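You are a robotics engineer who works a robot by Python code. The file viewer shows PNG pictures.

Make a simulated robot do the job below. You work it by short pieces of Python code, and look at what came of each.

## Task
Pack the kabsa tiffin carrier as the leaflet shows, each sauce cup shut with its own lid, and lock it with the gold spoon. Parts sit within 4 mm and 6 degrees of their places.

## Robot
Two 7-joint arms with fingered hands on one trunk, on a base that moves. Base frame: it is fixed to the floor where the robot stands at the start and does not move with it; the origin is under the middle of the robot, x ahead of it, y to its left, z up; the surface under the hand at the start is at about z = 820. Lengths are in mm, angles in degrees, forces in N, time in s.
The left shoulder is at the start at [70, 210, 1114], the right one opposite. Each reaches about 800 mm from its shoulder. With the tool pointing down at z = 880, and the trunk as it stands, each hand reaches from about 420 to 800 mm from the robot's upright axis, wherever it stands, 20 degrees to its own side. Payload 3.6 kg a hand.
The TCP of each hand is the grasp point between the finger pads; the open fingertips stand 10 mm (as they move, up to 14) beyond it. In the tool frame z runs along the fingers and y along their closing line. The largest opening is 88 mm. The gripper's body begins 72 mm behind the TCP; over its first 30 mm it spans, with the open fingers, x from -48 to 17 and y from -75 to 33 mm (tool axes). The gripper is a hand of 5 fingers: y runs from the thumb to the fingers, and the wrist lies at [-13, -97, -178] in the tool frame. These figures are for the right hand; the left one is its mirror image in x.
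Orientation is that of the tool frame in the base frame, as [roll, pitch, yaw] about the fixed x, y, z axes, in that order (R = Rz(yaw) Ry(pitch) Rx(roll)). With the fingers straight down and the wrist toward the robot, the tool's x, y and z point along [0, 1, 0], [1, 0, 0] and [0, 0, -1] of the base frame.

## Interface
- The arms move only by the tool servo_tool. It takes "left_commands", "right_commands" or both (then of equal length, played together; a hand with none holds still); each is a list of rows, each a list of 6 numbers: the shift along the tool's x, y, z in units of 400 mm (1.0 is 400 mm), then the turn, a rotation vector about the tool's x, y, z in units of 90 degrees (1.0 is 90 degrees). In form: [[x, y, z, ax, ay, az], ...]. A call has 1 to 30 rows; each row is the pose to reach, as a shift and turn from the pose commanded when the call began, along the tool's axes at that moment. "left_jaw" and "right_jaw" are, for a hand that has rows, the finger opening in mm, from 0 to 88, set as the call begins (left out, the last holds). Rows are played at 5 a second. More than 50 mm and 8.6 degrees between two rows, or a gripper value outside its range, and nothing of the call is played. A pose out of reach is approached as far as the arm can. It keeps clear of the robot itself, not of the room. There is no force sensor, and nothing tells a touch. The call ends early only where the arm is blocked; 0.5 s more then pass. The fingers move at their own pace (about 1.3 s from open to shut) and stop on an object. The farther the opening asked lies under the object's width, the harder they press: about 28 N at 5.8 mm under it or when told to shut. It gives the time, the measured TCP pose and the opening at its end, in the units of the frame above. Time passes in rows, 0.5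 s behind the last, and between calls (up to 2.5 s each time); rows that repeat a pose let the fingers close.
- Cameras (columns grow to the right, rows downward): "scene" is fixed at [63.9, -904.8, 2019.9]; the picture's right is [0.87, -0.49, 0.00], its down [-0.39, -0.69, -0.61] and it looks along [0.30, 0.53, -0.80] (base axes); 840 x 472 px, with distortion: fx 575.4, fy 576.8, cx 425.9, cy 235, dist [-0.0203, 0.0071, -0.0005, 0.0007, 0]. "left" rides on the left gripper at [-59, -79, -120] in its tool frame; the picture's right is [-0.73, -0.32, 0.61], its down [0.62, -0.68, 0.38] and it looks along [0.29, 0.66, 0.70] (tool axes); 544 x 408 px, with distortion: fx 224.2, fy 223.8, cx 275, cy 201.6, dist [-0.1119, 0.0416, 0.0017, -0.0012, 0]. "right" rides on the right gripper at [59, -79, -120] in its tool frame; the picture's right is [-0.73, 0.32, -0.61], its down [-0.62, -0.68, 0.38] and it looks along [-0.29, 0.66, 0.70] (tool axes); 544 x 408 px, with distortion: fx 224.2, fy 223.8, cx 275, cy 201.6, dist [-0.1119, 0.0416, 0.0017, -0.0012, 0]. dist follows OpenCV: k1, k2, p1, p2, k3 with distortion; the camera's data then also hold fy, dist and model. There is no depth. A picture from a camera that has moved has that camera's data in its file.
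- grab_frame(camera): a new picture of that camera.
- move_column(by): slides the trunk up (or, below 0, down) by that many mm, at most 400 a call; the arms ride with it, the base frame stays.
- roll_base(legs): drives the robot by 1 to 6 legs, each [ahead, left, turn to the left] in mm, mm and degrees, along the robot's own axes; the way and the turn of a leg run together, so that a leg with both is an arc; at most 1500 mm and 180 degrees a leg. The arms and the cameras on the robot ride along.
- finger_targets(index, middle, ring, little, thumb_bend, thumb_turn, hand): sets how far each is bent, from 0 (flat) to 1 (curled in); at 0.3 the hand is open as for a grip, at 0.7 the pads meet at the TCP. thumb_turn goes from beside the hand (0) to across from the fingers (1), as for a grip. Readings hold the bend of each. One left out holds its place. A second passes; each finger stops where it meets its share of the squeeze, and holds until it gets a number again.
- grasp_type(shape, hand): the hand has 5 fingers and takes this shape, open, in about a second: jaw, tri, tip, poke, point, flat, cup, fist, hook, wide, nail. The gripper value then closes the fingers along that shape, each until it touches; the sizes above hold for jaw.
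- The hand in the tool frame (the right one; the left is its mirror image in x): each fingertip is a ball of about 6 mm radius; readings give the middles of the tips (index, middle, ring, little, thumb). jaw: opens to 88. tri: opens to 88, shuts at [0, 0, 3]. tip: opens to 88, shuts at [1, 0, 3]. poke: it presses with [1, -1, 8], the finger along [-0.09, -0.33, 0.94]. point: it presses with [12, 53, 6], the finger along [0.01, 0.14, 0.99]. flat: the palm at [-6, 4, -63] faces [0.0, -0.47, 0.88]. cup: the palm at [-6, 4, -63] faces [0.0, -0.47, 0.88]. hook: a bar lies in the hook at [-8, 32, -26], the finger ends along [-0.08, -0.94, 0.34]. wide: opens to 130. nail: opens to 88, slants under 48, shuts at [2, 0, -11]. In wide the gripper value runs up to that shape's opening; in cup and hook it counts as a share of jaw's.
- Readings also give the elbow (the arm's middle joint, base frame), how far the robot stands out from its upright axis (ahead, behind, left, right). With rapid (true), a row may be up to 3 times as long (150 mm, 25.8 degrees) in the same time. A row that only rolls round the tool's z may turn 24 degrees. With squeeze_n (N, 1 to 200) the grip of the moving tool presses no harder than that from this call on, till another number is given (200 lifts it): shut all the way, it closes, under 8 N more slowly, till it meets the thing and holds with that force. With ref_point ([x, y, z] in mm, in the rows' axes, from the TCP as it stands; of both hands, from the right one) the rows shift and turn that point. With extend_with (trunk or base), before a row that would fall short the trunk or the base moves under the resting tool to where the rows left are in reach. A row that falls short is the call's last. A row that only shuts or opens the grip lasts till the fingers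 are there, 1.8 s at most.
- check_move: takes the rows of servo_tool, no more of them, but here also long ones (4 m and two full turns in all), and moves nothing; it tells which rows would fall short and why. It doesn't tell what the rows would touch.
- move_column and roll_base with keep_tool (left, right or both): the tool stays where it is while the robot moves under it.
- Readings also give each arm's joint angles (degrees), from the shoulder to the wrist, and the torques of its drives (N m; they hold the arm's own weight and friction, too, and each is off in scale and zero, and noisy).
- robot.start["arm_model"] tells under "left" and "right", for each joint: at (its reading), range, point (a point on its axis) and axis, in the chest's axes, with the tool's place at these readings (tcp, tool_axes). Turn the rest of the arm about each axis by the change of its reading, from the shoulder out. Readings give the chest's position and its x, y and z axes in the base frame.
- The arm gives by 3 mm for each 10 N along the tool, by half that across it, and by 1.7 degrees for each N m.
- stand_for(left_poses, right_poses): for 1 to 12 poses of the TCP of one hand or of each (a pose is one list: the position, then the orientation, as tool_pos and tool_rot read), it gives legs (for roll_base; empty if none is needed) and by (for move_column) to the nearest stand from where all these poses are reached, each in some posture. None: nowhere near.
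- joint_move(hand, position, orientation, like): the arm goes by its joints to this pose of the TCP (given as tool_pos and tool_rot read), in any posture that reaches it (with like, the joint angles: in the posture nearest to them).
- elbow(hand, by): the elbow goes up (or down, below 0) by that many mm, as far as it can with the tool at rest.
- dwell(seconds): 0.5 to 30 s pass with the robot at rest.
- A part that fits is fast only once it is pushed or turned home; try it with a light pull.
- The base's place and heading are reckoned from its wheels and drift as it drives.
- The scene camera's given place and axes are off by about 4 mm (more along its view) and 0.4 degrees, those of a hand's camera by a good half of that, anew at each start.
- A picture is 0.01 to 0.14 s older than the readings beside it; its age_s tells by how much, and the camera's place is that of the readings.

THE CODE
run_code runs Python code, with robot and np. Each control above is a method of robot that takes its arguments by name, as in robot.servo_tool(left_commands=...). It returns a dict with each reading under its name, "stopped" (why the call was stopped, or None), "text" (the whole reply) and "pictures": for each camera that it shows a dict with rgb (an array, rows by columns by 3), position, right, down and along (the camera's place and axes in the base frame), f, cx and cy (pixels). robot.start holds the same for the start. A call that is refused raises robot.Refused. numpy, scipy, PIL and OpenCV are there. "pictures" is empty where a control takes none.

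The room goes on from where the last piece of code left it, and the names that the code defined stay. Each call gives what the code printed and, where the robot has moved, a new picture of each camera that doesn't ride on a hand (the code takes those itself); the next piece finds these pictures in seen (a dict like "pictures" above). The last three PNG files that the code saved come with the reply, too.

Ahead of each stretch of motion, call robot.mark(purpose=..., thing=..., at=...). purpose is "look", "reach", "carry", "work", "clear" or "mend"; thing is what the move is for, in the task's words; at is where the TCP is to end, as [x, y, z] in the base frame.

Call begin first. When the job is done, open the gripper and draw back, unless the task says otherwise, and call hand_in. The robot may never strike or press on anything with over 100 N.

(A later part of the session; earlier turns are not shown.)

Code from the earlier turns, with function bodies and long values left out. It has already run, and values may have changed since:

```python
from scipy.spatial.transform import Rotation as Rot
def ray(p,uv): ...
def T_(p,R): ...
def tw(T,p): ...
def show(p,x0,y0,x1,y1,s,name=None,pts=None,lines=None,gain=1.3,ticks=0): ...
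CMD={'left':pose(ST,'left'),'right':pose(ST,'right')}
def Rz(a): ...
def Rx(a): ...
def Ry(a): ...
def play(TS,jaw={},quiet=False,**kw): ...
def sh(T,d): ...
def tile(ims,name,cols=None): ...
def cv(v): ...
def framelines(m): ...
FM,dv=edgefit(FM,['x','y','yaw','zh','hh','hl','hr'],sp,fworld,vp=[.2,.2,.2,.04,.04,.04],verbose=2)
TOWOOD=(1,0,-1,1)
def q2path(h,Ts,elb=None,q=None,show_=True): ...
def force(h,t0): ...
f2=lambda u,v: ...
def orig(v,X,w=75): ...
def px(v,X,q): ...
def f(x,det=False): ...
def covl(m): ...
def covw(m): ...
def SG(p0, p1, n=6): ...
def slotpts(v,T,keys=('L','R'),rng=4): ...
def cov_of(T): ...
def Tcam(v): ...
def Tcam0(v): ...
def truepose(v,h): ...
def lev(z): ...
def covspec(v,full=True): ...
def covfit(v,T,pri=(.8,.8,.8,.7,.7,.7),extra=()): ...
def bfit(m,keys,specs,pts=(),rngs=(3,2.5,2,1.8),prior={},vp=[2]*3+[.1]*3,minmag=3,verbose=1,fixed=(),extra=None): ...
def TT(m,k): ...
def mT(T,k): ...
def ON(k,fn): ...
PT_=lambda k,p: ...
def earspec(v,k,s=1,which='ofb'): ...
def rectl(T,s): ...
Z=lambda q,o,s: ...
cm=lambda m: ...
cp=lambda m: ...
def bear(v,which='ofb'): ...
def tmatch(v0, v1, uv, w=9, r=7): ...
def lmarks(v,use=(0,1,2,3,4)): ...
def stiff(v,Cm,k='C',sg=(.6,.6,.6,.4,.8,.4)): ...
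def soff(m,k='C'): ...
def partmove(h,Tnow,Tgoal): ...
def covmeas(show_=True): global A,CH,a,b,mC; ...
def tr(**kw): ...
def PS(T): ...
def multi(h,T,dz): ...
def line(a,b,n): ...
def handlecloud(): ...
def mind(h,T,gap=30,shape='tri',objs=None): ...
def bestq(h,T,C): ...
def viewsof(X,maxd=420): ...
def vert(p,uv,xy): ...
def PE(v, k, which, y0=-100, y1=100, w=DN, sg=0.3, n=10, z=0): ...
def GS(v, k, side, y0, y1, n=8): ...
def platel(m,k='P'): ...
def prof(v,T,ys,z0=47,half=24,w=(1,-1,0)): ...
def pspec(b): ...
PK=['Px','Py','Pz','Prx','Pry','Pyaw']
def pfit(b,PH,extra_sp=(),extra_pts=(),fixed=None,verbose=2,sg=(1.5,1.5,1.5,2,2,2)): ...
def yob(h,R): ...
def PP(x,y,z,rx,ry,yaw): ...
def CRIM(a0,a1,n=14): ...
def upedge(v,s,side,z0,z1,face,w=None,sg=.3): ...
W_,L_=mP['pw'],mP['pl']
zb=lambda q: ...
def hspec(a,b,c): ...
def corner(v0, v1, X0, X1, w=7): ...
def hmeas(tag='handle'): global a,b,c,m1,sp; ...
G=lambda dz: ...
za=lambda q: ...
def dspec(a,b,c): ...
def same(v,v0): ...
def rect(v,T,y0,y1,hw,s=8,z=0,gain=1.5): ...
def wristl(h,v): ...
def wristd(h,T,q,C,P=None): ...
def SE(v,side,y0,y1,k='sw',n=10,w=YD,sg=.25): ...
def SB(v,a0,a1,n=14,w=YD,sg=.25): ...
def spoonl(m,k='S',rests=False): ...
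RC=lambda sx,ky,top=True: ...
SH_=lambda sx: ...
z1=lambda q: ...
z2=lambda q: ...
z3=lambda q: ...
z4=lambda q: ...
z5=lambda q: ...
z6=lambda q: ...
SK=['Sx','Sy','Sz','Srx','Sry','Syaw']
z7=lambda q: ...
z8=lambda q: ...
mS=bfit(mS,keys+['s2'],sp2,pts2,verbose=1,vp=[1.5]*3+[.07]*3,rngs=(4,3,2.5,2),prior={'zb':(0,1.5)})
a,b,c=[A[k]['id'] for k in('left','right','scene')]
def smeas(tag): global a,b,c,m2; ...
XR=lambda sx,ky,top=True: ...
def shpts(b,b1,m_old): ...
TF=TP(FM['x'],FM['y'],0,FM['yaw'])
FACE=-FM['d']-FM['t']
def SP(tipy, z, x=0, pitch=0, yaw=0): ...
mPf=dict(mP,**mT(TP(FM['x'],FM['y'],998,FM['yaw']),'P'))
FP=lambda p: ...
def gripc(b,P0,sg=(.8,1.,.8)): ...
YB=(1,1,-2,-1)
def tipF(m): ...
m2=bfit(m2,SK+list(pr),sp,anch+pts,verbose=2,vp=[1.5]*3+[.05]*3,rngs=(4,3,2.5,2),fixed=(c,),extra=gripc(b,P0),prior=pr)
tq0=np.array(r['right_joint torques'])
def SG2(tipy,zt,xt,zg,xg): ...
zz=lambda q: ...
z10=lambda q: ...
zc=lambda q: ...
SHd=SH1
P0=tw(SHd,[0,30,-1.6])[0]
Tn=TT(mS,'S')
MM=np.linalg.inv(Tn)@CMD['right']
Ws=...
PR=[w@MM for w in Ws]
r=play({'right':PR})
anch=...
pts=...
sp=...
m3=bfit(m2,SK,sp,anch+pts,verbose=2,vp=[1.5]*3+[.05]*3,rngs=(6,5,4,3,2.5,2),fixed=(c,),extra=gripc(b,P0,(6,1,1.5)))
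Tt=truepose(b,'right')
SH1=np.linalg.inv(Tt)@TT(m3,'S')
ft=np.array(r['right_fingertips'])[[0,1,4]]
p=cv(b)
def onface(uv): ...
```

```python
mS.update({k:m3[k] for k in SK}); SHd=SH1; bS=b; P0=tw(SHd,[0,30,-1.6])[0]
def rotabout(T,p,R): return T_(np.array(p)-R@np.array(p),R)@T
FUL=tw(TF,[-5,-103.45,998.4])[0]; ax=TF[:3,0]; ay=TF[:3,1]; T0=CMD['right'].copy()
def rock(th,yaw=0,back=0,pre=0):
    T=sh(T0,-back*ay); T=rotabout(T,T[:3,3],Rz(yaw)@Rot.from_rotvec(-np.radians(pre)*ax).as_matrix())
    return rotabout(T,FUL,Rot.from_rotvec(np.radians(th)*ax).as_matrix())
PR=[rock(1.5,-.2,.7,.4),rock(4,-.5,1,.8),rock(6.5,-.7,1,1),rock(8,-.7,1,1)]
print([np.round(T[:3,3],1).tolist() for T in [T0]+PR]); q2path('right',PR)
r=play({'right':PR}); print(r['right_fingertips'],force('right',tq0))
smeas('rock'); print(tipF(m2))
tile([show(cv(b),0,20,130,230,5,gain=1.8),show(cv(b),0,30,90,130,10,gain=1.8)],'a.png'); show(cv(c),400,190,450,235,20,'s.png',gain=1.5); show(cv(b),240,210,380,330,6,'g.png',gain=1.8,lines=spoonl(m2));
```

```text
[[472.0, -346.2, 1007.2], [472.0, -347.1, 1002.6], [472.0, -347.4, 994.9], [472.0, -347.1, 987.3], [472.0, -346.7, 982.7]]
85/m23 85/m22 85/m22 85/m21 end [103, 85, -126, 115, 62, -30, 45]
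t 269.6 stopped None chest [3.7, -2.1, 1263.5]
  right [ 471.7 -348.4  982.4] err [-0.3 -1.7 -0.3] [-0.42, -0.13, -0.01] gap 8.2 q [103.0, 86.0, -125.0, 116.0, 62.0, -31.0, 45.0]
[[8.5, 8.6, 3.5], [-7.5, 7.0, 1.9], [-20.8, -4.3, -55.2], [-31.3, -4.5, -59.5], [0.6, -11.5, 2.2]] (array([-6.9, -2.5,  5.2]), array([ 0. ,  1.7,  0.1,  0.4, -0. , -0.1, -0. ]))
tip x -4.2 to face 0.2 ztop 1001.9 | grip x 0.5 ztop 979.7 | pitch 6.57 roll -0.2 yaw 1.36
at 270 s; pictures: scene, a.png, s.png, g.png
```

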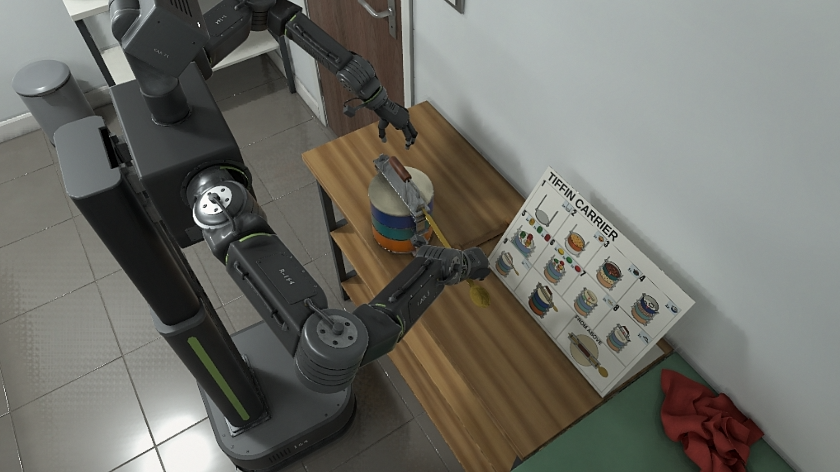

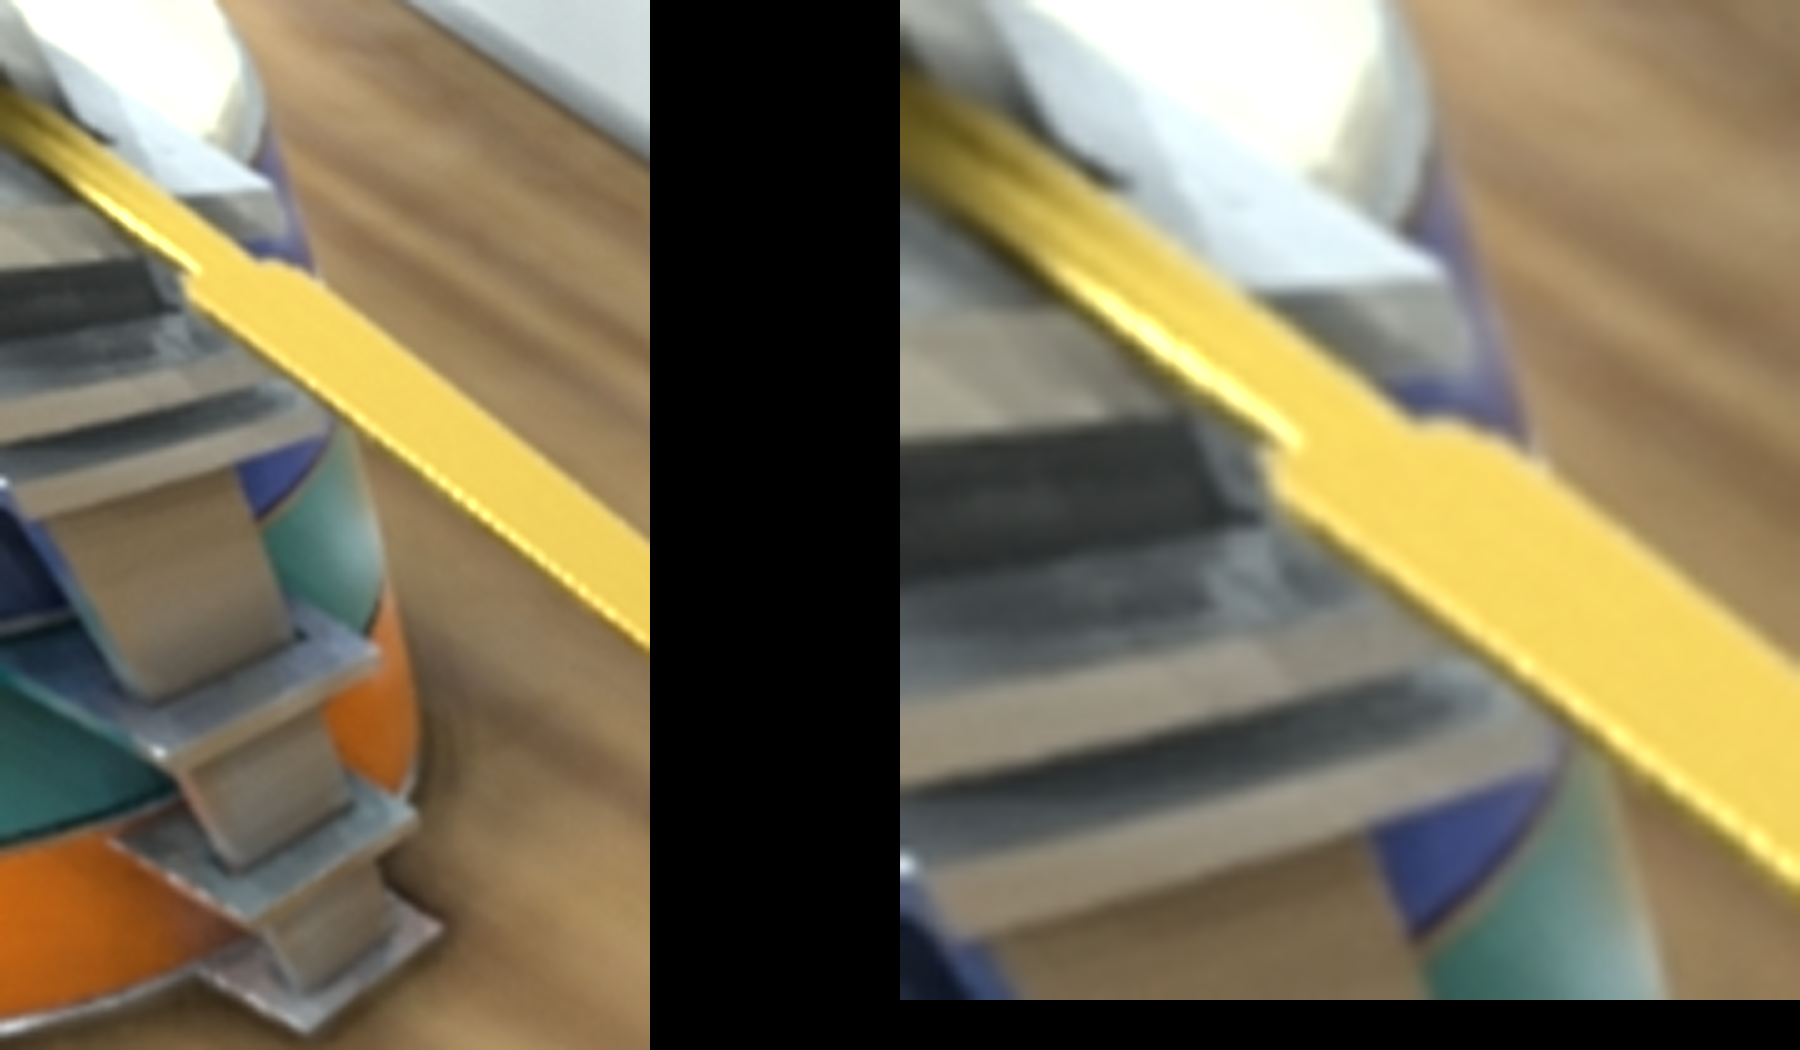

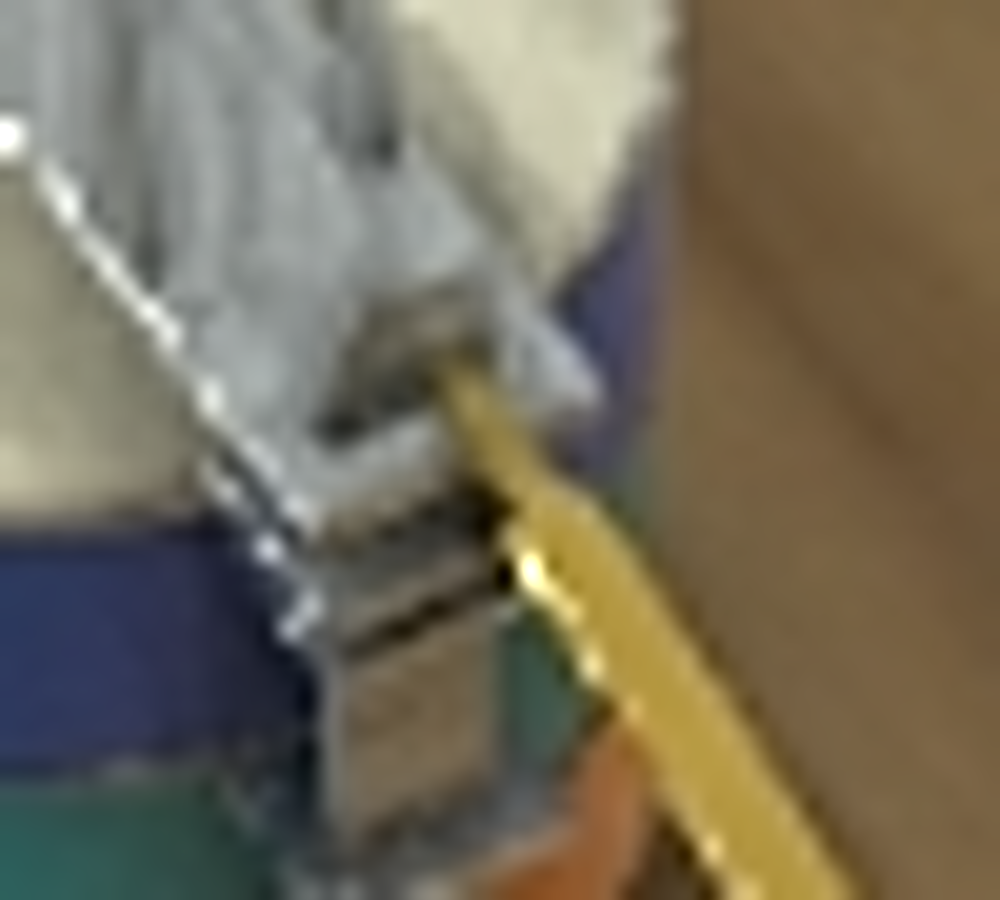

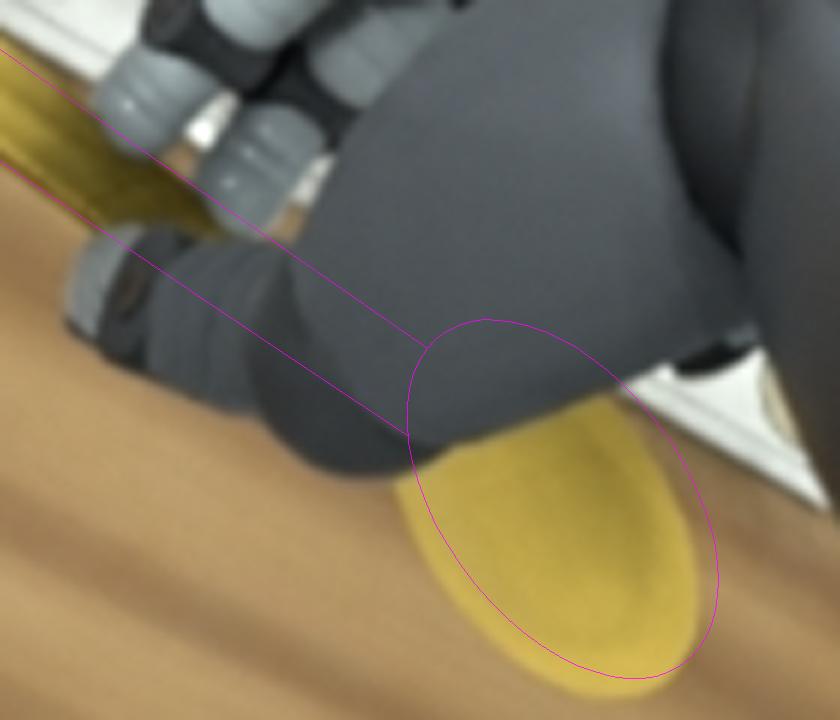

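```python
anch=[(b,FP([FM['fw'],-FM['fo'],FM['zf']]),zz((446,927)),.6),(b,FP([-FM['fw'],-FM['fo'],FM['zf']]),zz((305,1036)),.6),(b,FP([16.9,-103.6,874.4]),zz((418,809)),.8),(b,FP([16.9,-103.6,919.6]),zz((379,649)),.8),(b,FP([-16.9,-103.6,874.4]),zz((250,918)),.8),(b,FP([-16.9,-103.6,919.6]),zz((162,757)),.8),
      (b,PT_('P',[W_,-L_,0]),z10((1447,272)),.5),(b,PT_('P',[12.2,-95.3,0]),z10((1138,185)),.8)]
pts=[(b,SH_(1),z10((1408,424)),.4),(b,SH_(-1),z10((1302,450)),.6),(c,SH_(1),zc((560,484)),.5)]
m2.update({k:mPf[k] for k in PK+['pw','pl','pt','gz','gr']})
Tg_=TT(m2,'S'); piv=tw(Tg_,[0,39,0])[0]; Rr=Rz(-2.7)@Tg_[:3,:3]@Rx(.8); m2.update(mT(T_(piv-Rr@[0,38,0],Rr),'S'))
sp=[SE(b,1,120,185,n=16),SE(b,1,60,100,n=12,w=YB),SE(b,-1,56,185,n=24,w=(-1,2,-1,-1),sg=.6),SE(b,1,203,216,'tw',6,w=YB),SB(b,190,300,w=(0,1,-1,-1)),SB(c,130,410,24,w=(0,1,-1,-1)),SE(c,1,150,192,n=10,w=YB),SE(c,-1,150,192,n=10,w=YB,sg=.5),SE(c,1,203,214,'tw',5,w=YB),(b,ON('P',SG([-4,-L_,0],[1,-L_,0])),TOWOOD,.3)]
m3=bfit(m2,SK,sp,anch+pts,verbose=2,vp=[1.5]*3+[.05]*3,rngs=(6,5,4,3,2.5,2),fixed=(c,),extra=gripc(b,P0,(3,1,1.5)))
print(tipF(m3)); Tt=truepose(b,'right'); SH1=np.linalg.inv(Tt)@TT(m3,'S'); print(tw(SH1,[0,30,-1.6]),np.degrees(Rot.from_matrix(SHd[:3,:3].T@SH1[:3,:3]).as_rotvec()))
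ft=np.array(r['right_fingertips'])[[0,1,4]]; print('tips in spoon frame',np.round(tw(np.linalg.inv(SH1),ft),2).tolist())
p=cv(b)
tile([show(p,0,20,60,80,15,gain=1.8),show(p,0,20,60,80,15,gain=1.8,lines=spoonl(m3)+platel(m3)+framelines(FM)[1:])],'a.png')
```

```text
{'Sx': '470.61~0.41', 'Sy': '-383.08~0.49', 'Sz': '974.08~0.62', 'Srx': '7.64~0.21', 'Sry': '-1.33~1.18', 'Syaw': '0.40~0.21'}
0:v258:16:-0.09 1:v258:12:0.24 2:v258:24:-0.21 3:v258:6:-0.05 4:v258:14:0.02 5:v260:24:0.07 6:v260:10:0.11 7:v260:10:-0.17 8:v260:5:-0.22 9:v258:2:0.04
p0:v258:[-0.3, -1.0] p1:v258:[-1.0, -1.1] p2:v258:[0.7, -0.1] p3:v258:[0.2, 0.8] p4:v258:[0.7, -0.0] p5:v258:[0.8, 0.8] p6:v258:[0.0, 0.0] p7:v258:[-0.9, -0.1] p8:v258:[0.5, 0.1] p9:v258:[-1.3, -0.4] p10:v260:[0.3, 1.0]
258 [0.01, 0.0, 0.01] [ 0.5  1.  -1. ]
tip x 3.9 to face 2.4 ztop 1003.9 | grip x 0.2 ztop 978.1 | pitch 7.64 roll -1.3 yaw -1.27
[[-7.6 -2.1  4.1]] [ 1.  -1.5 -2.5]
tips in spoon frame [[10.03, 46.5, 0.3], [9.09, 30.38, 0.79], [-9.73, 37.69, 0.65]]
at 270 s; pictures: a.png
```

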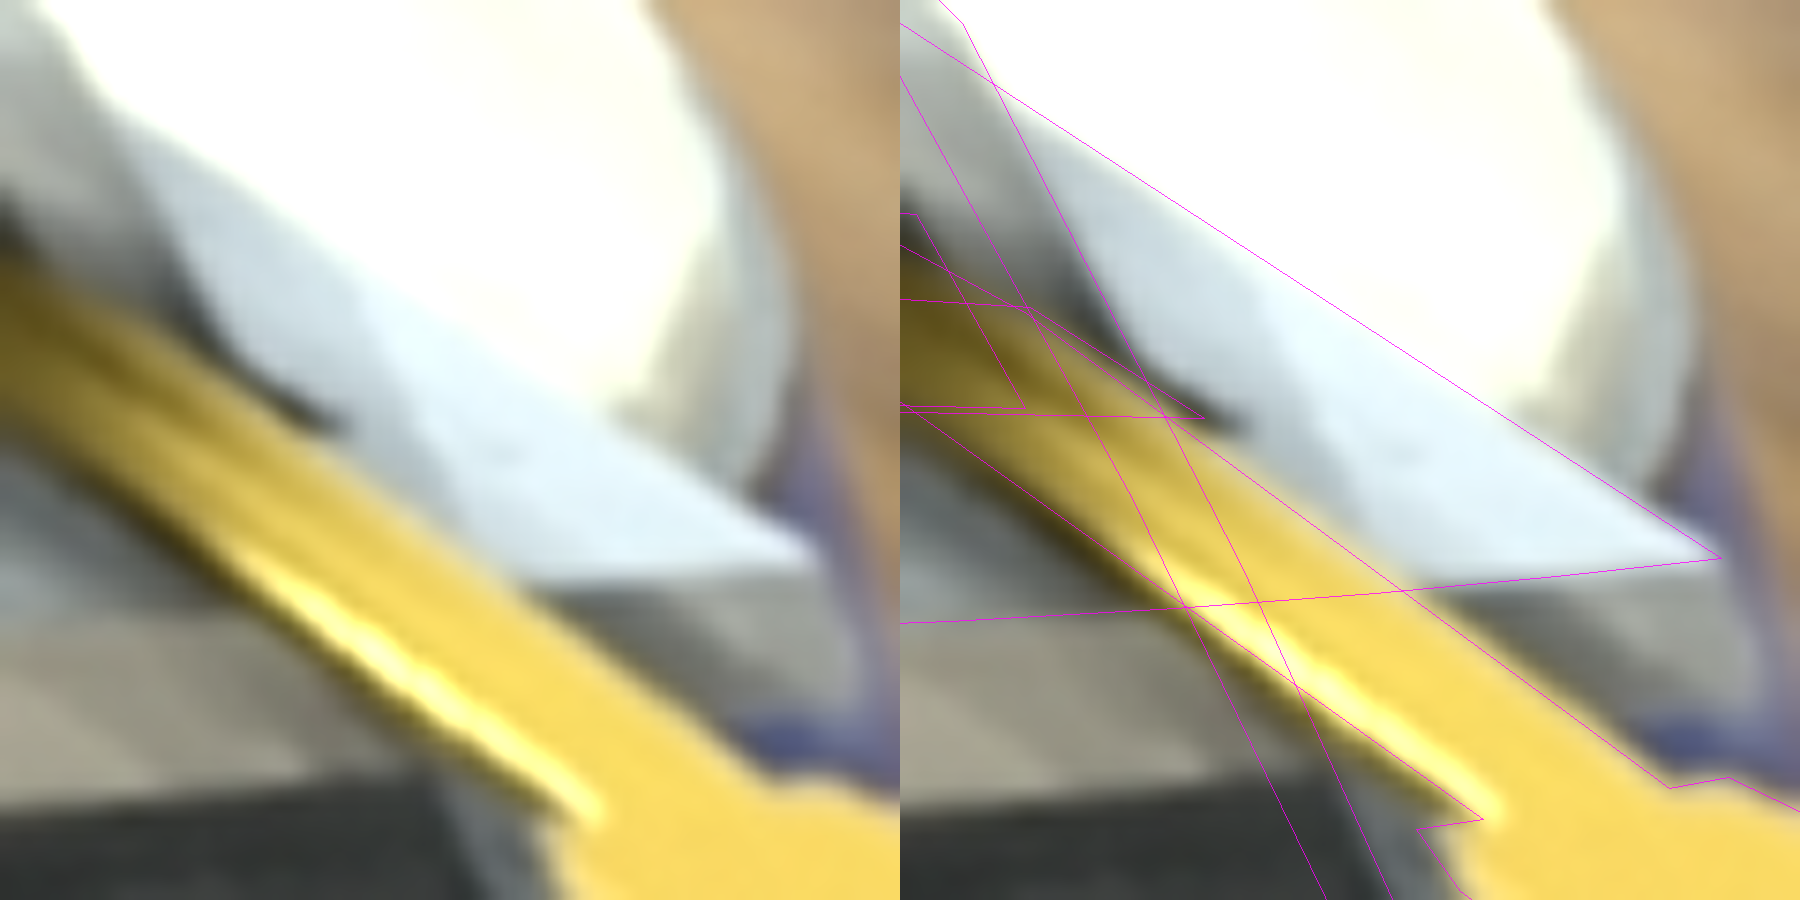

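```python
mS.update({k:m3[k] for k in SK}); SHd=SH1; bS=b; P0=tw(SHd,[0,30,-1.6])[0]
Tn=TT(mS,'S'); MM=np.linalg.inv(Tn)@CMD['right']
def SPF(d,th,xt,xg=0,z0=1002.4,roll=0):
    zt=z0+(d+8.9)*np.tan(np.radians(th)); return SP(FACE+d,zt,xt,th,np.degrees(np.arctan2(xg-xt,186)))@T_([0,0,0],Ry(roll))
Ws=[SPF(5.5,7.2,3,.2,roll=-1),SPF(10,5.5,1.8,roll=-.7),SPF(15,3.5,1,roll=-.3),SPF(19,2,.7)]
PR=[w@MM for w in Ws]; print([np.round(T[:3,3],1).tolist() for T in [CMD['right']]+PR])
r=play({'right':PR}); print(r['right_fingertips'],force('right',tq0))
smeas('tip through'); print(tipF(m2))
tile([show(cv(b),0,20,130,230,5,gain=1.8),show(cv(b),0,30,90,130,10,gain=1.8)],'a.png'); show(cv(c),400,190,450,235,20,'s.png',gain=1.5); show(cv(b),240,210,380,330,6,'g.png',gain=1.8,lines=spoonl(m2));
```

```text
[[472.0, -346.7, 982.7], [471.7, -343.8, 984.5], [471.4, -339.8, 990.0], [471.3, -335.2, 996.1], [471.2, -331.3, 1000.5]]
t 270.9 stopped None chest [3.9, -1.9, 1263.5]
  right [ 470.3 -332.1  999.9] err [-0.9 -0.8 -0.6] [-0.15, -0.14, -0.14] gap 8.6 q [105.0, 84.0, -123.0, 120.0, 58.0, -40.0, 49.0]
[[8.5, 8.6, 3.5], [-7.7, 6.3, 1.7], [-20.8, -4.3, -55.2], [-31.3, -4.5, -59.5], [0.2, -11.5, 2.0]] (array([-3.6, -2.2,  3.4]), array([ 0.7,  1. , -0. , -0.1, -0.1, -0.3, -0.1]))
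tip x 1.2 to face 19.1 ztop 1003.5 | grip x -0.2 ztop 996.1 | pitch 2.19 roll 0.1 yaw -0.41
at 271 s; pictures: scene, a.png, s.png, g.png
```

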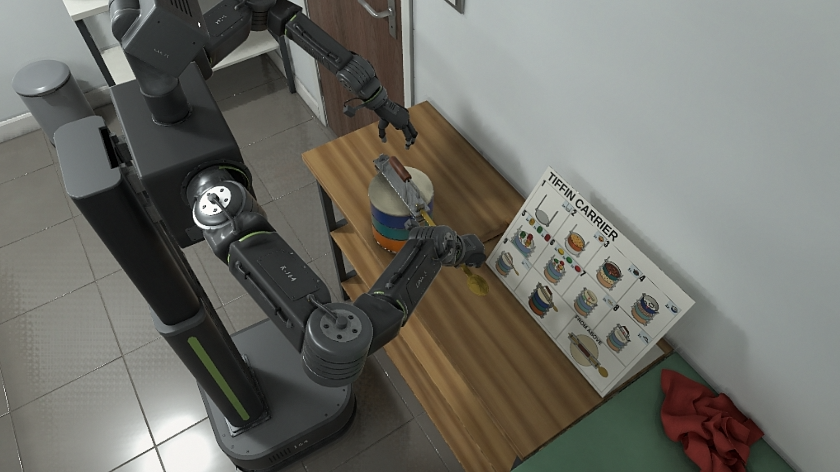

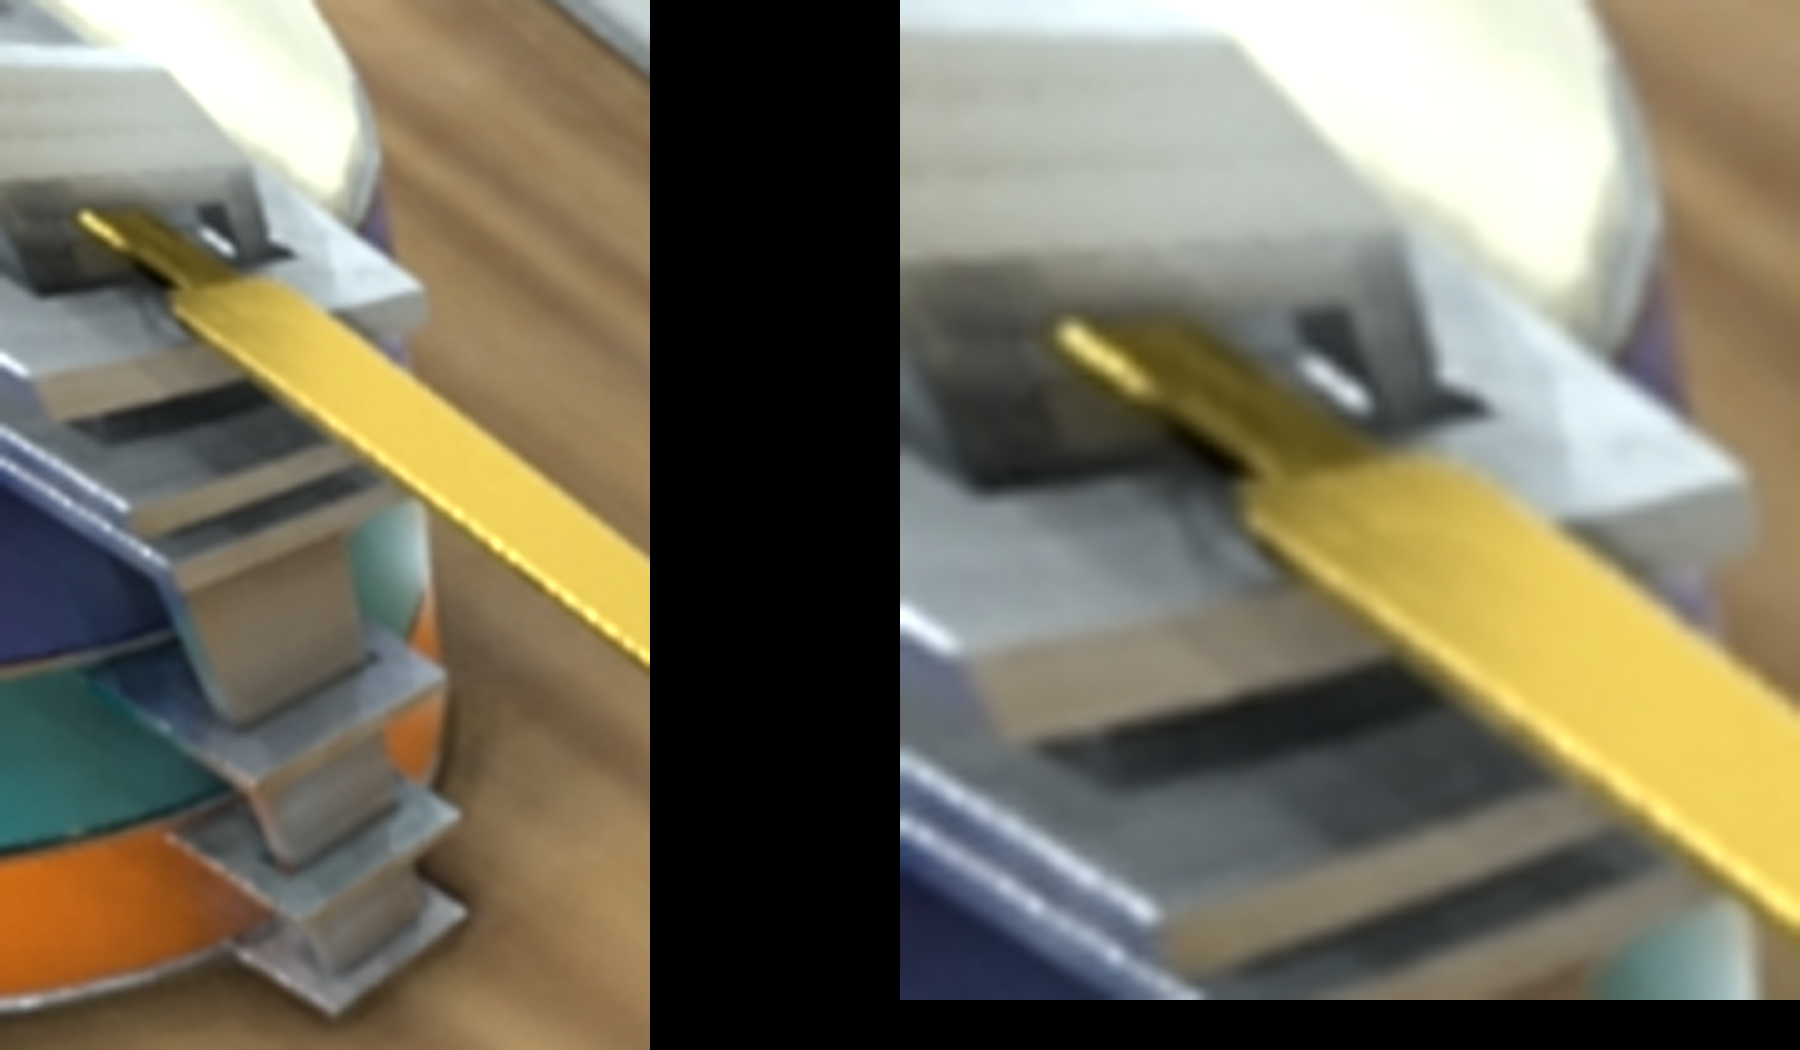

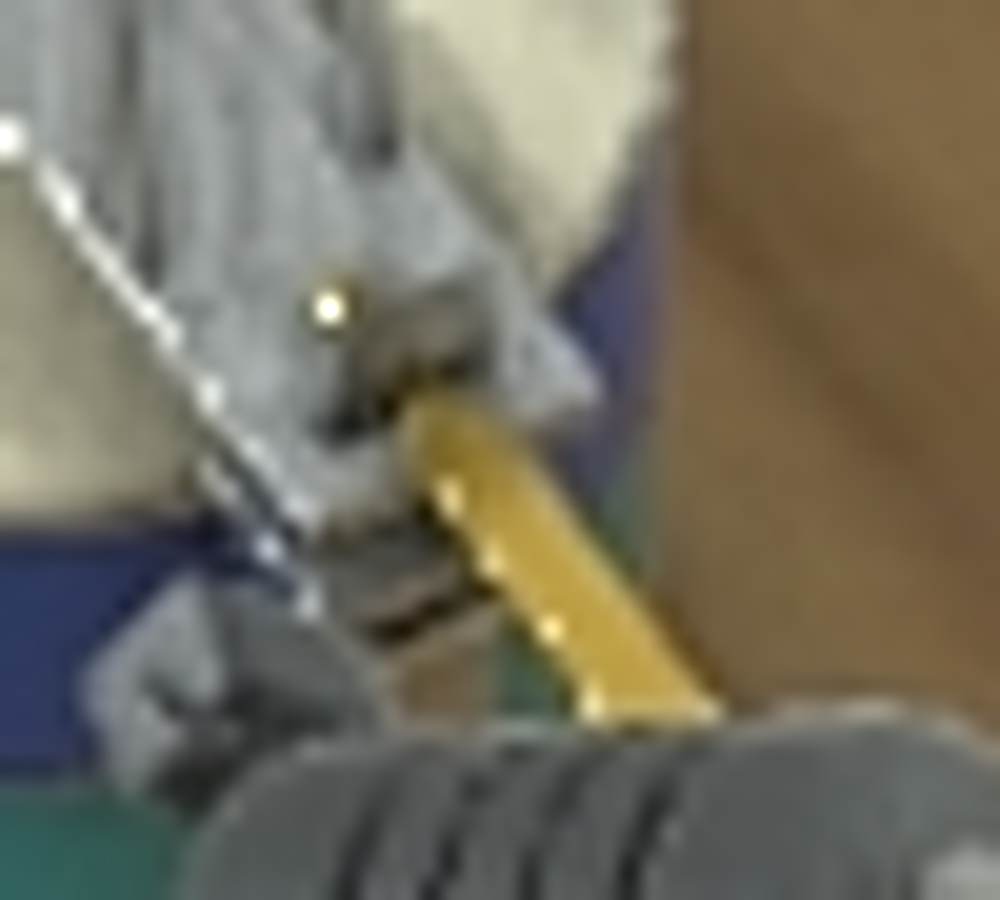

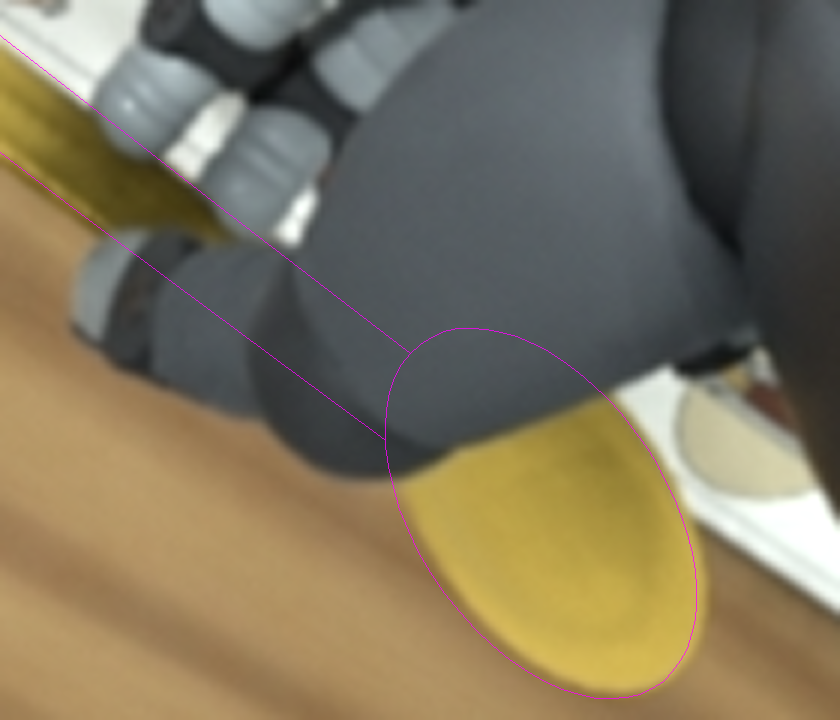

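```python
anch=[(b,FP([FM['fw'],-FM['fo'],FM['zf']]),zz((470,910)),.8),(b,FP([-FM['fw'],-FM['fo'],FM['zf']]),zz((334,1017)),.8),(b,FP([16.9,-103.6,874.4]),zz((462,812)),1),(b,FP([16.9,-103.6,919.6]),zz((447,676)),1),(b,FP([-16.9,-103.6,874.4]),zz((303,918)),1),(b,FP([-16.9,-103.6,919.6]),zz((248,781)),1),
      (b,PT_('P',[W_,-L_,0]),z10((1747,478)),.5),(b,PT_('P',[-W_,-L_,0]),z10((962,660)),.5),(b,FP([7.1,FACE,1005.6]),z10((1348,306)),.5)]
pts=[(b,SH_(1),z10((1383,456)),.4),(b,SH_(-1),z10((1280,477)),.6)]
m2.update({k:mPf[k] for k in PK+['pw','pl','pt','gz','gr']})
sp=[SE(b,1,120,192,n=16,w=YB),SE(b,1,60,100,n=12,w=YB),SE(b,-1,56,192,n=24,w=(-1,2,-1,-1),sg=.6),SE(b,1,201,208,'tw',5,w=YB),SB(b,190,300,w=(0,1,-1,-1)),SB(c,130,410,24,w=(0,1,-1,-1)),SE(c,1,168,190,n=10,w=YB),SE(c,-1,168,190,n=10,w=YB,sg=.5),(b,ON('P',SG([-17,-L_,0],[-7,-L_,0])),TOWOOD,.3)]
m3=bfit(m2,SK+['Px','Pyaw'],sp,anch+pts,verbose=2,vp=[1.5]*3+[.05]*3,rngs=(6,5,4,3,2.5,2),fixed=(c,),extra=gripc(b,P0,(2,1,1.5)),prior={'Px':(461.7,.7),'Pyaw':(1.7,.4)})
print(tipF(m3),'shoulder',np.round(tw(np.linalg.inv(TF)@TT(m3,'S'),[0,199.3,0])[0]-[0,FACE,0],2)); Tt=truepose(b,'right'); SH1=np.linalg.inv(Tt)@TT(m3,'S'); print(tw(SH1,[0,30,-1.6]),np.degrees(Rot.from_matrix(SHd[:3,:3].T@SH1[:3,:3]).as_rotvec()))
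ft=np.array(r['right_fingertips'])[[0,1,4]]; print('tips in spoon frame',np.round(tw(np.linalg.inv(SH1),ft),2).tolist())
p=cv(b); FM2=dict(FM,zh=1002.3,hh=3.3)
for n,q in (('hole top +x',(1348,306)),('hole top -x',(1045,320)),('upright +x edge',(1410,235)),('upright -x edge',(905,265)),('upright -x edge low',(975,480))): print(n,onface(z10(q)))
tile([show(p,0,45,66,100,14,gain=2.2),show(p,0,45,66,100,14,gain=2.2,lines=spoonl(m3)+framelines(FM2)[1:])],'a.png')
```

```text
{'Sx': '470.39~0.43', 'Sy': '-369.48~0.55', 'Sz': '997.17~0.72', 'Srx': '1.73~0.21', 'Sry': '1.71~1.03', 'Syaw': '2.02~0.15', 'Px': '461.89~0.48', 'Pyaw': '1.93~0.25'}
0:v261:16:0.01 1:v261:12:0.13 2:v261:24:-0.27 3:v261:5:-0.07 4:v261:14:-0.02 5:v263:24:0.02 6:v263:10:0.00 7:v263:10:-0.13 8:v261:6:0.22
p0:v261:[-0.2, -0.9] p1:v261:[-0.7, -1.5] p2:v261:[0.5, -0.4] p3:v261:[0.0, 0.2] p4:v261:[0.8, -0.3] p5:v261:[1.3, 1.1] p6:v261:[0.5, -0.4] p7:v261:[-0.5, -0.5] p8:v261:[-0.2, -0.2] p9:v261:[0.1, 0.2] p10:v261:[-2.1, 0.1]
261 [0.02, 0.01, 0.01] [0.3 0.  0.8]
tip x -1.3 to face 17.9 ztop 1003.9 | grip x -0.3 ztop 998.1 | pitch 1.73 roll 1.7 yaw 0.34 shoulder [  -1.2   -7.  1003.2]
[[-8.  -2.2  4. ]] [-0.5  1.7  0.7]
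tips in spoon frame [[10.19, 46.74, 0.63], [8.35, 30.39, 1.1], [-9.67, 37.75, 0.5]]
hole top +x [   7.2  -94.5 1005.5]
hole top -x [  -5.6  -94.5 1006.3]
upright +x edge [  11.1  -94.5 1009. ]
upright -x edge [  -9.4  -94.5 1009.3]
upright -x edge low [-11.  -94.5 998.5]
at 271 s; pictures: a.png
```

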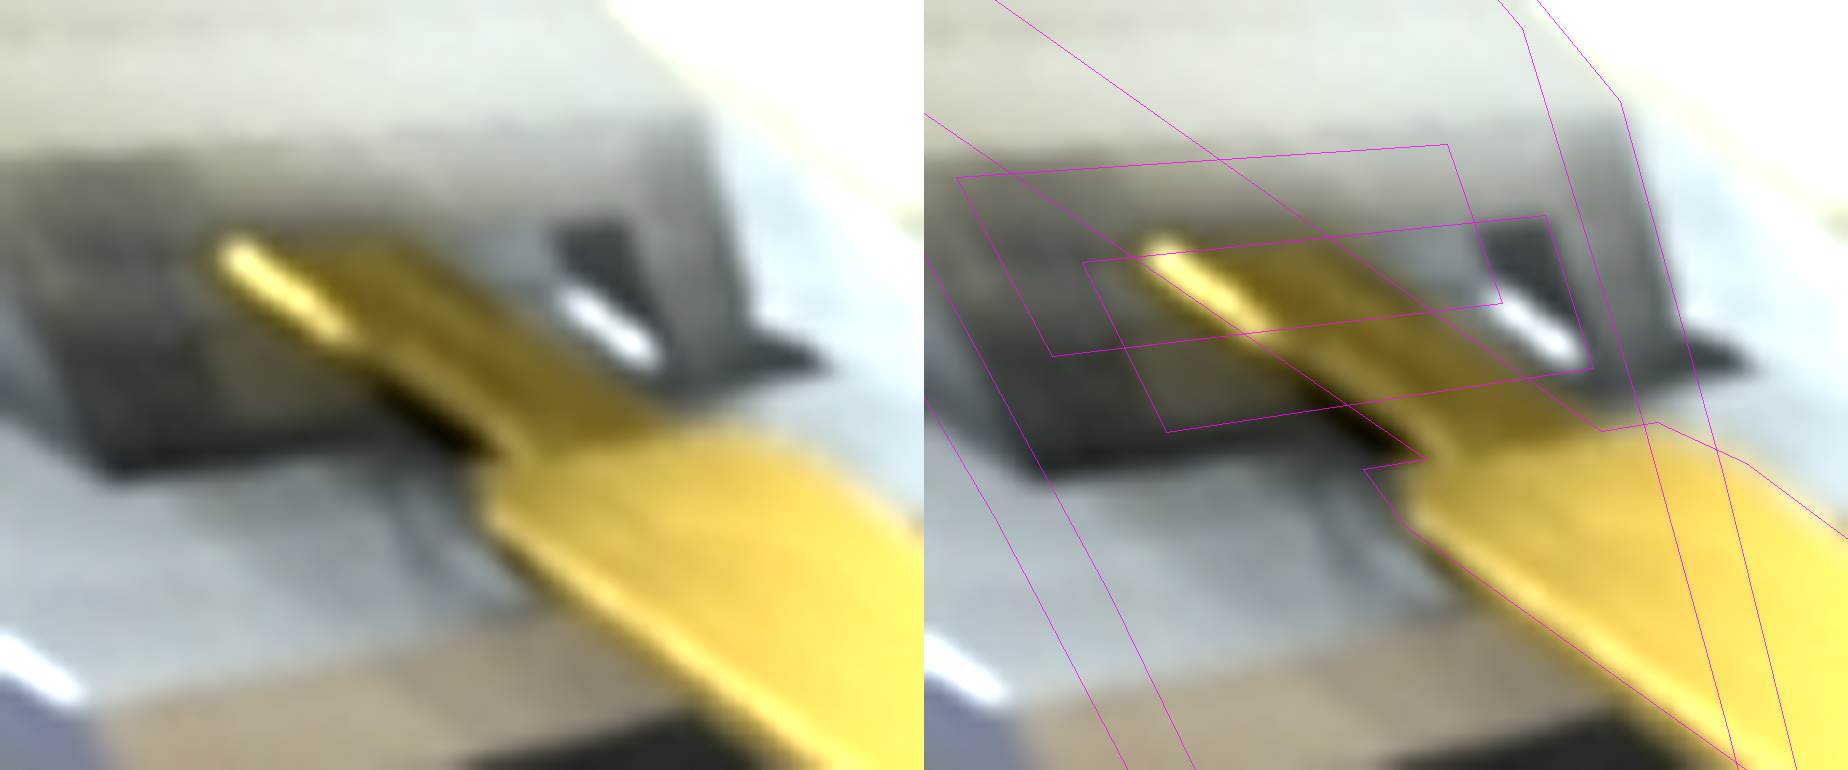

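```python
mS.update({k:m3[k] for k in SK}); SHd=SH1; bS=b; P0=tw(SHd,[0,30,-1.6])[0]
Tn=TT(mS,'S'); MM=np.linalg.inv(Tn)@CMD['right']
Ws=[SPF(21.5,1.6,-.4,0,1002.9,1),SPF(25.5,1.5,-.2,0,1002.9,.5),SPF(29.5,1.4,-.2,0,1002.9)]
PR=[w@MM for w in Ws]; tq1=np.array(r['right_joint torques'])
r=play({'right':PR}); print(r['right_fingertips'],force('right',tq1))
smeas('shoulder in'); print(tipF(m2))
tile([show(cv(b),0,20,130,230,5,gain=1.8),show(cv(b),0,30,90,130,10,gain=1.8,lines=spoonl(m2))],'a.png'); show(cv(b),240,210,380,330,6,'g.png',gain=1.8,lines=spoonl(m2));
```

```text
t 271.8 stopped None chest [4.3, -2.6, 1263.9]
  right [ 470.3 -324.5 1001.7] err [-0.9 -4.8  0.1] [-0.16, -0.03, -0.03] gap 6.9 q [104.0, 83.0, -122.0, 122.0, 52.0, -40.0, 54.0]
[[7.9, 7.1, 4.0], [-6.3, 7.2, 3.3], [-20.8, -4.3, -55.2], [-31.3, -4.5, -59.5], [-1.0, -12.0, 2.6]] (array([-1.6,  5.4,  0.1]), array([-0.7, -1.5,  0. ,  2.6,  0.4,  0.9,  0.2]))
tip x -1.0 to face 26.6 ztop 1003.0 | grip x 0.1 ztop 998.0 | pitch 1.47 roll 0.1 yaw 0.33
at 272 s; pictures: scene, a.png, g.png
```

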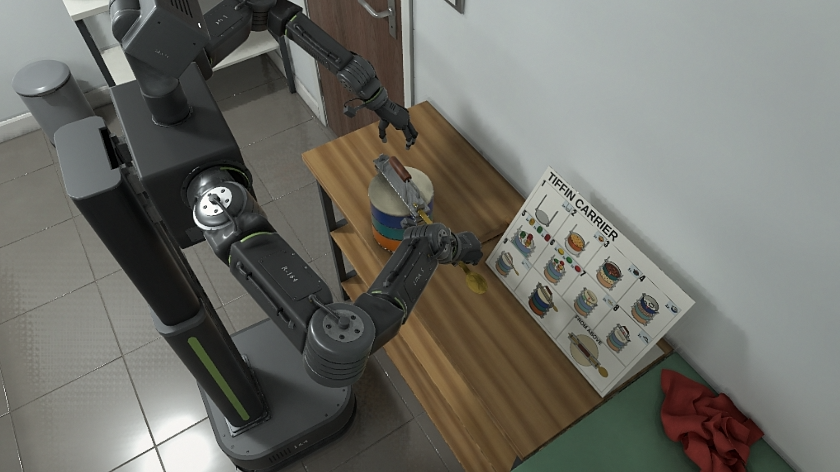

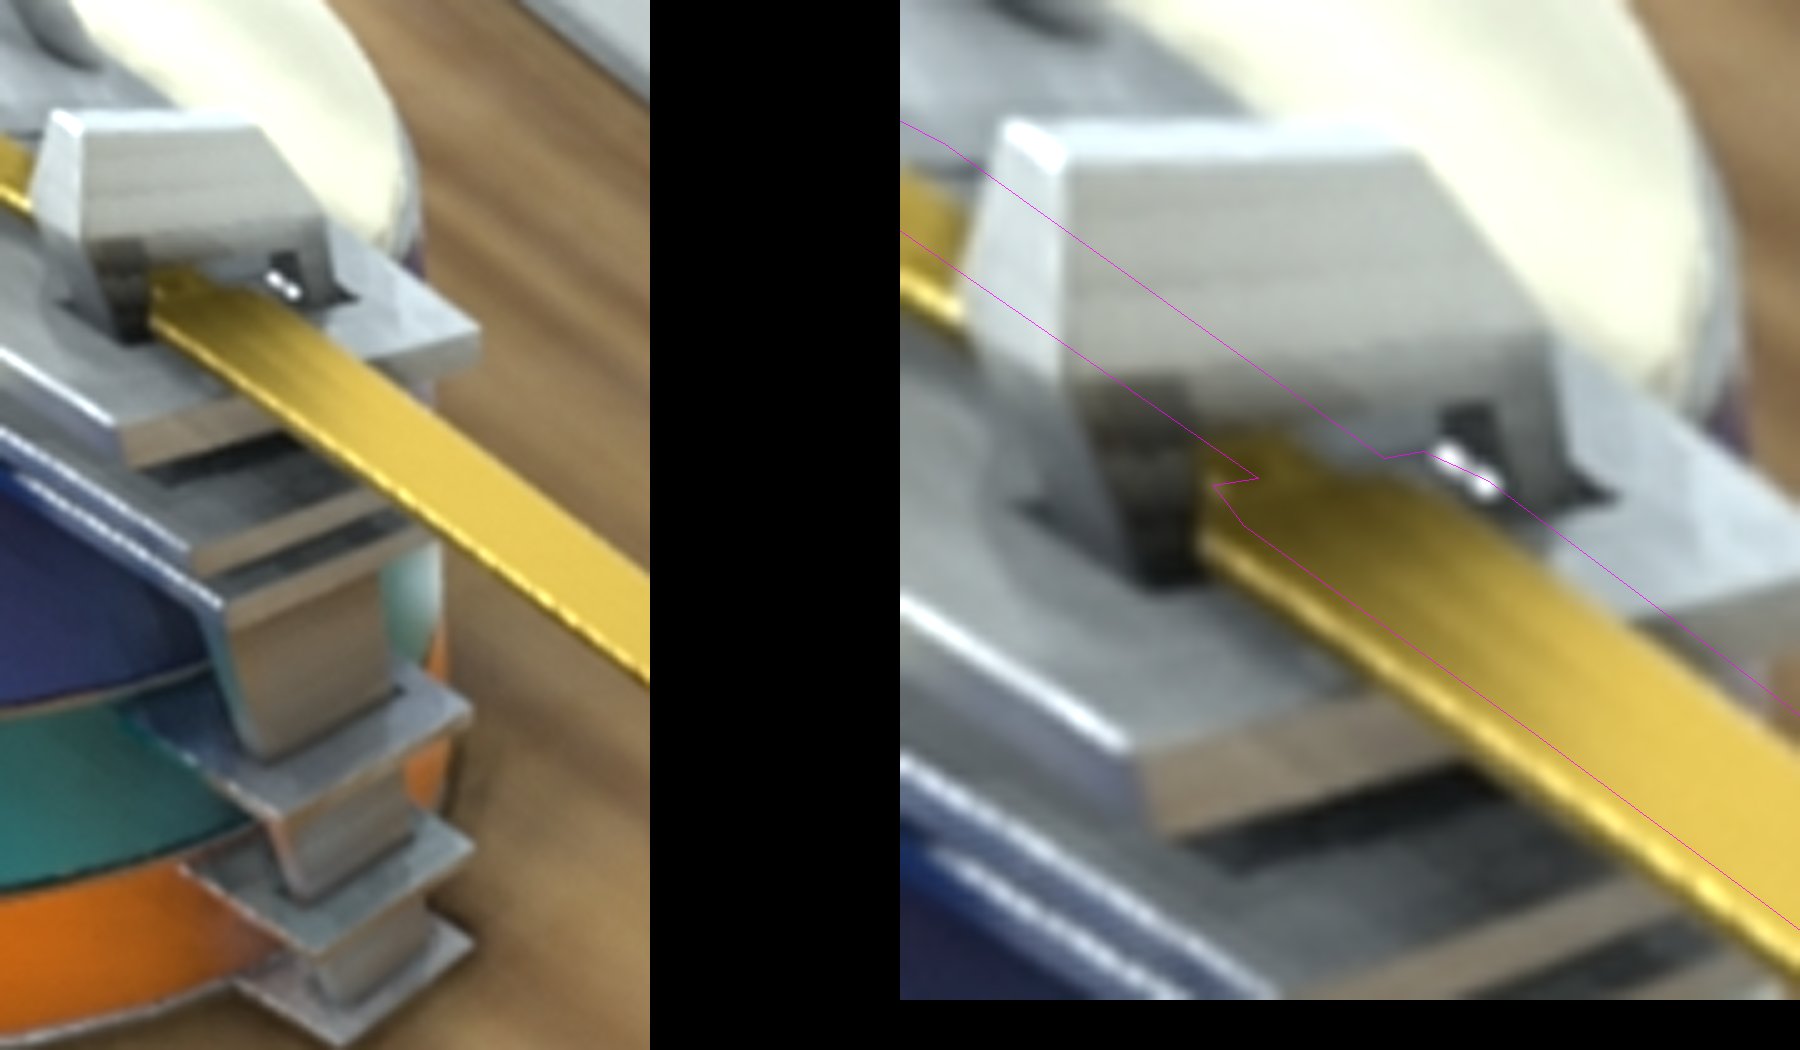

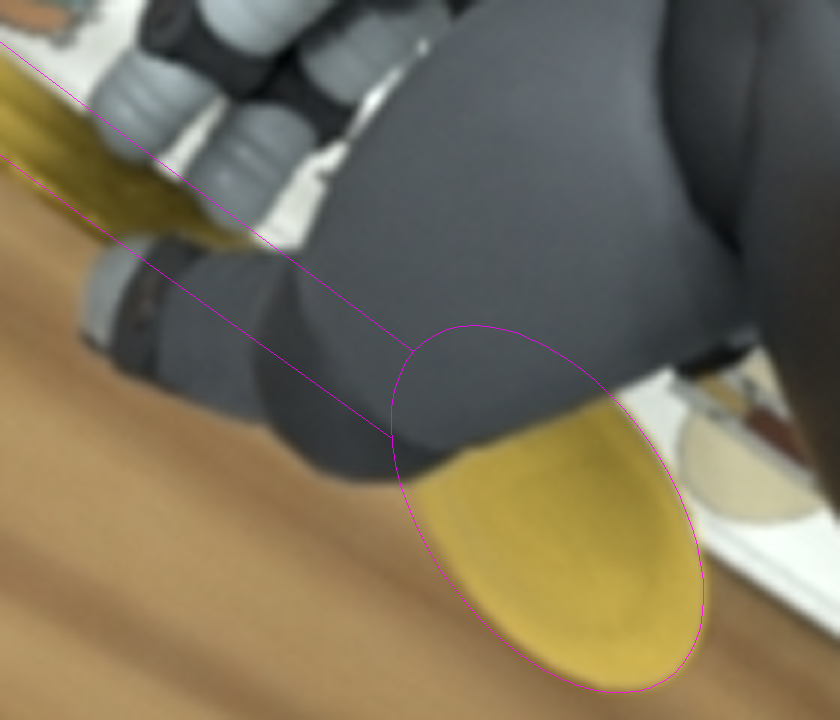

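```python
T0=CMD['right'].copy(); FUL=tw(TF,[-2,-103.45,998.4])[0]
PR=[rock(1,-.5,1.5,.2),rock(2.2,-.9,2.8,.3),rock(3,-1,3.5,.3)]
robot.mark(purpose='work',thing='gold spoon',at=[float(x) for x in (SP(FACE+160,1002.5)@MM)[:3,3]])
r=play({'right':PR}); print(r['right_fingertips'],force('right',tq1))
smeas('shoulder 2'); print(tipF(m2))
tile([show(cv(b),0,20,130,230,5,gain=1.8),show(cv(b),0,40,90,140,10,gain=1.8)],'a.png'); show(cv(b),240,210,380,330,6,'g.png',gain=1.8,lines=spoonl(m2));
```

```text
t 272.9 stopped None chest [2.7, -1.1, 1263.0]
  right [ 471.2 -323.2  992.7] err [-0.1 -0.  -1. ] [0.05, -0.17, -0.16] gap 8.5 q [102.0, 84.0, -123.0, 120.0, 53.0, -37.0, 55.0]
[[6.9, 7.2, 3.2], [-6.3, 7.2, 3.3], [-20.8, -4.3, -55.2], [-31.3, -4.5, -59.5], [0.9, -11.7, 2.1]] (array([-2. , -0.2,  0.3]), array([-0.8,  0.5, -0.1,  0.3,  0.1,  0.2, -0. ]))
tip x 3.0 to face 25.7 ztop 1004.9 | grip x 0.4 ztop 990.3 | pitch 4.31 roll 0.1 yaw -0.79
at 273 s; pictures: scene, a.png, g.png
```

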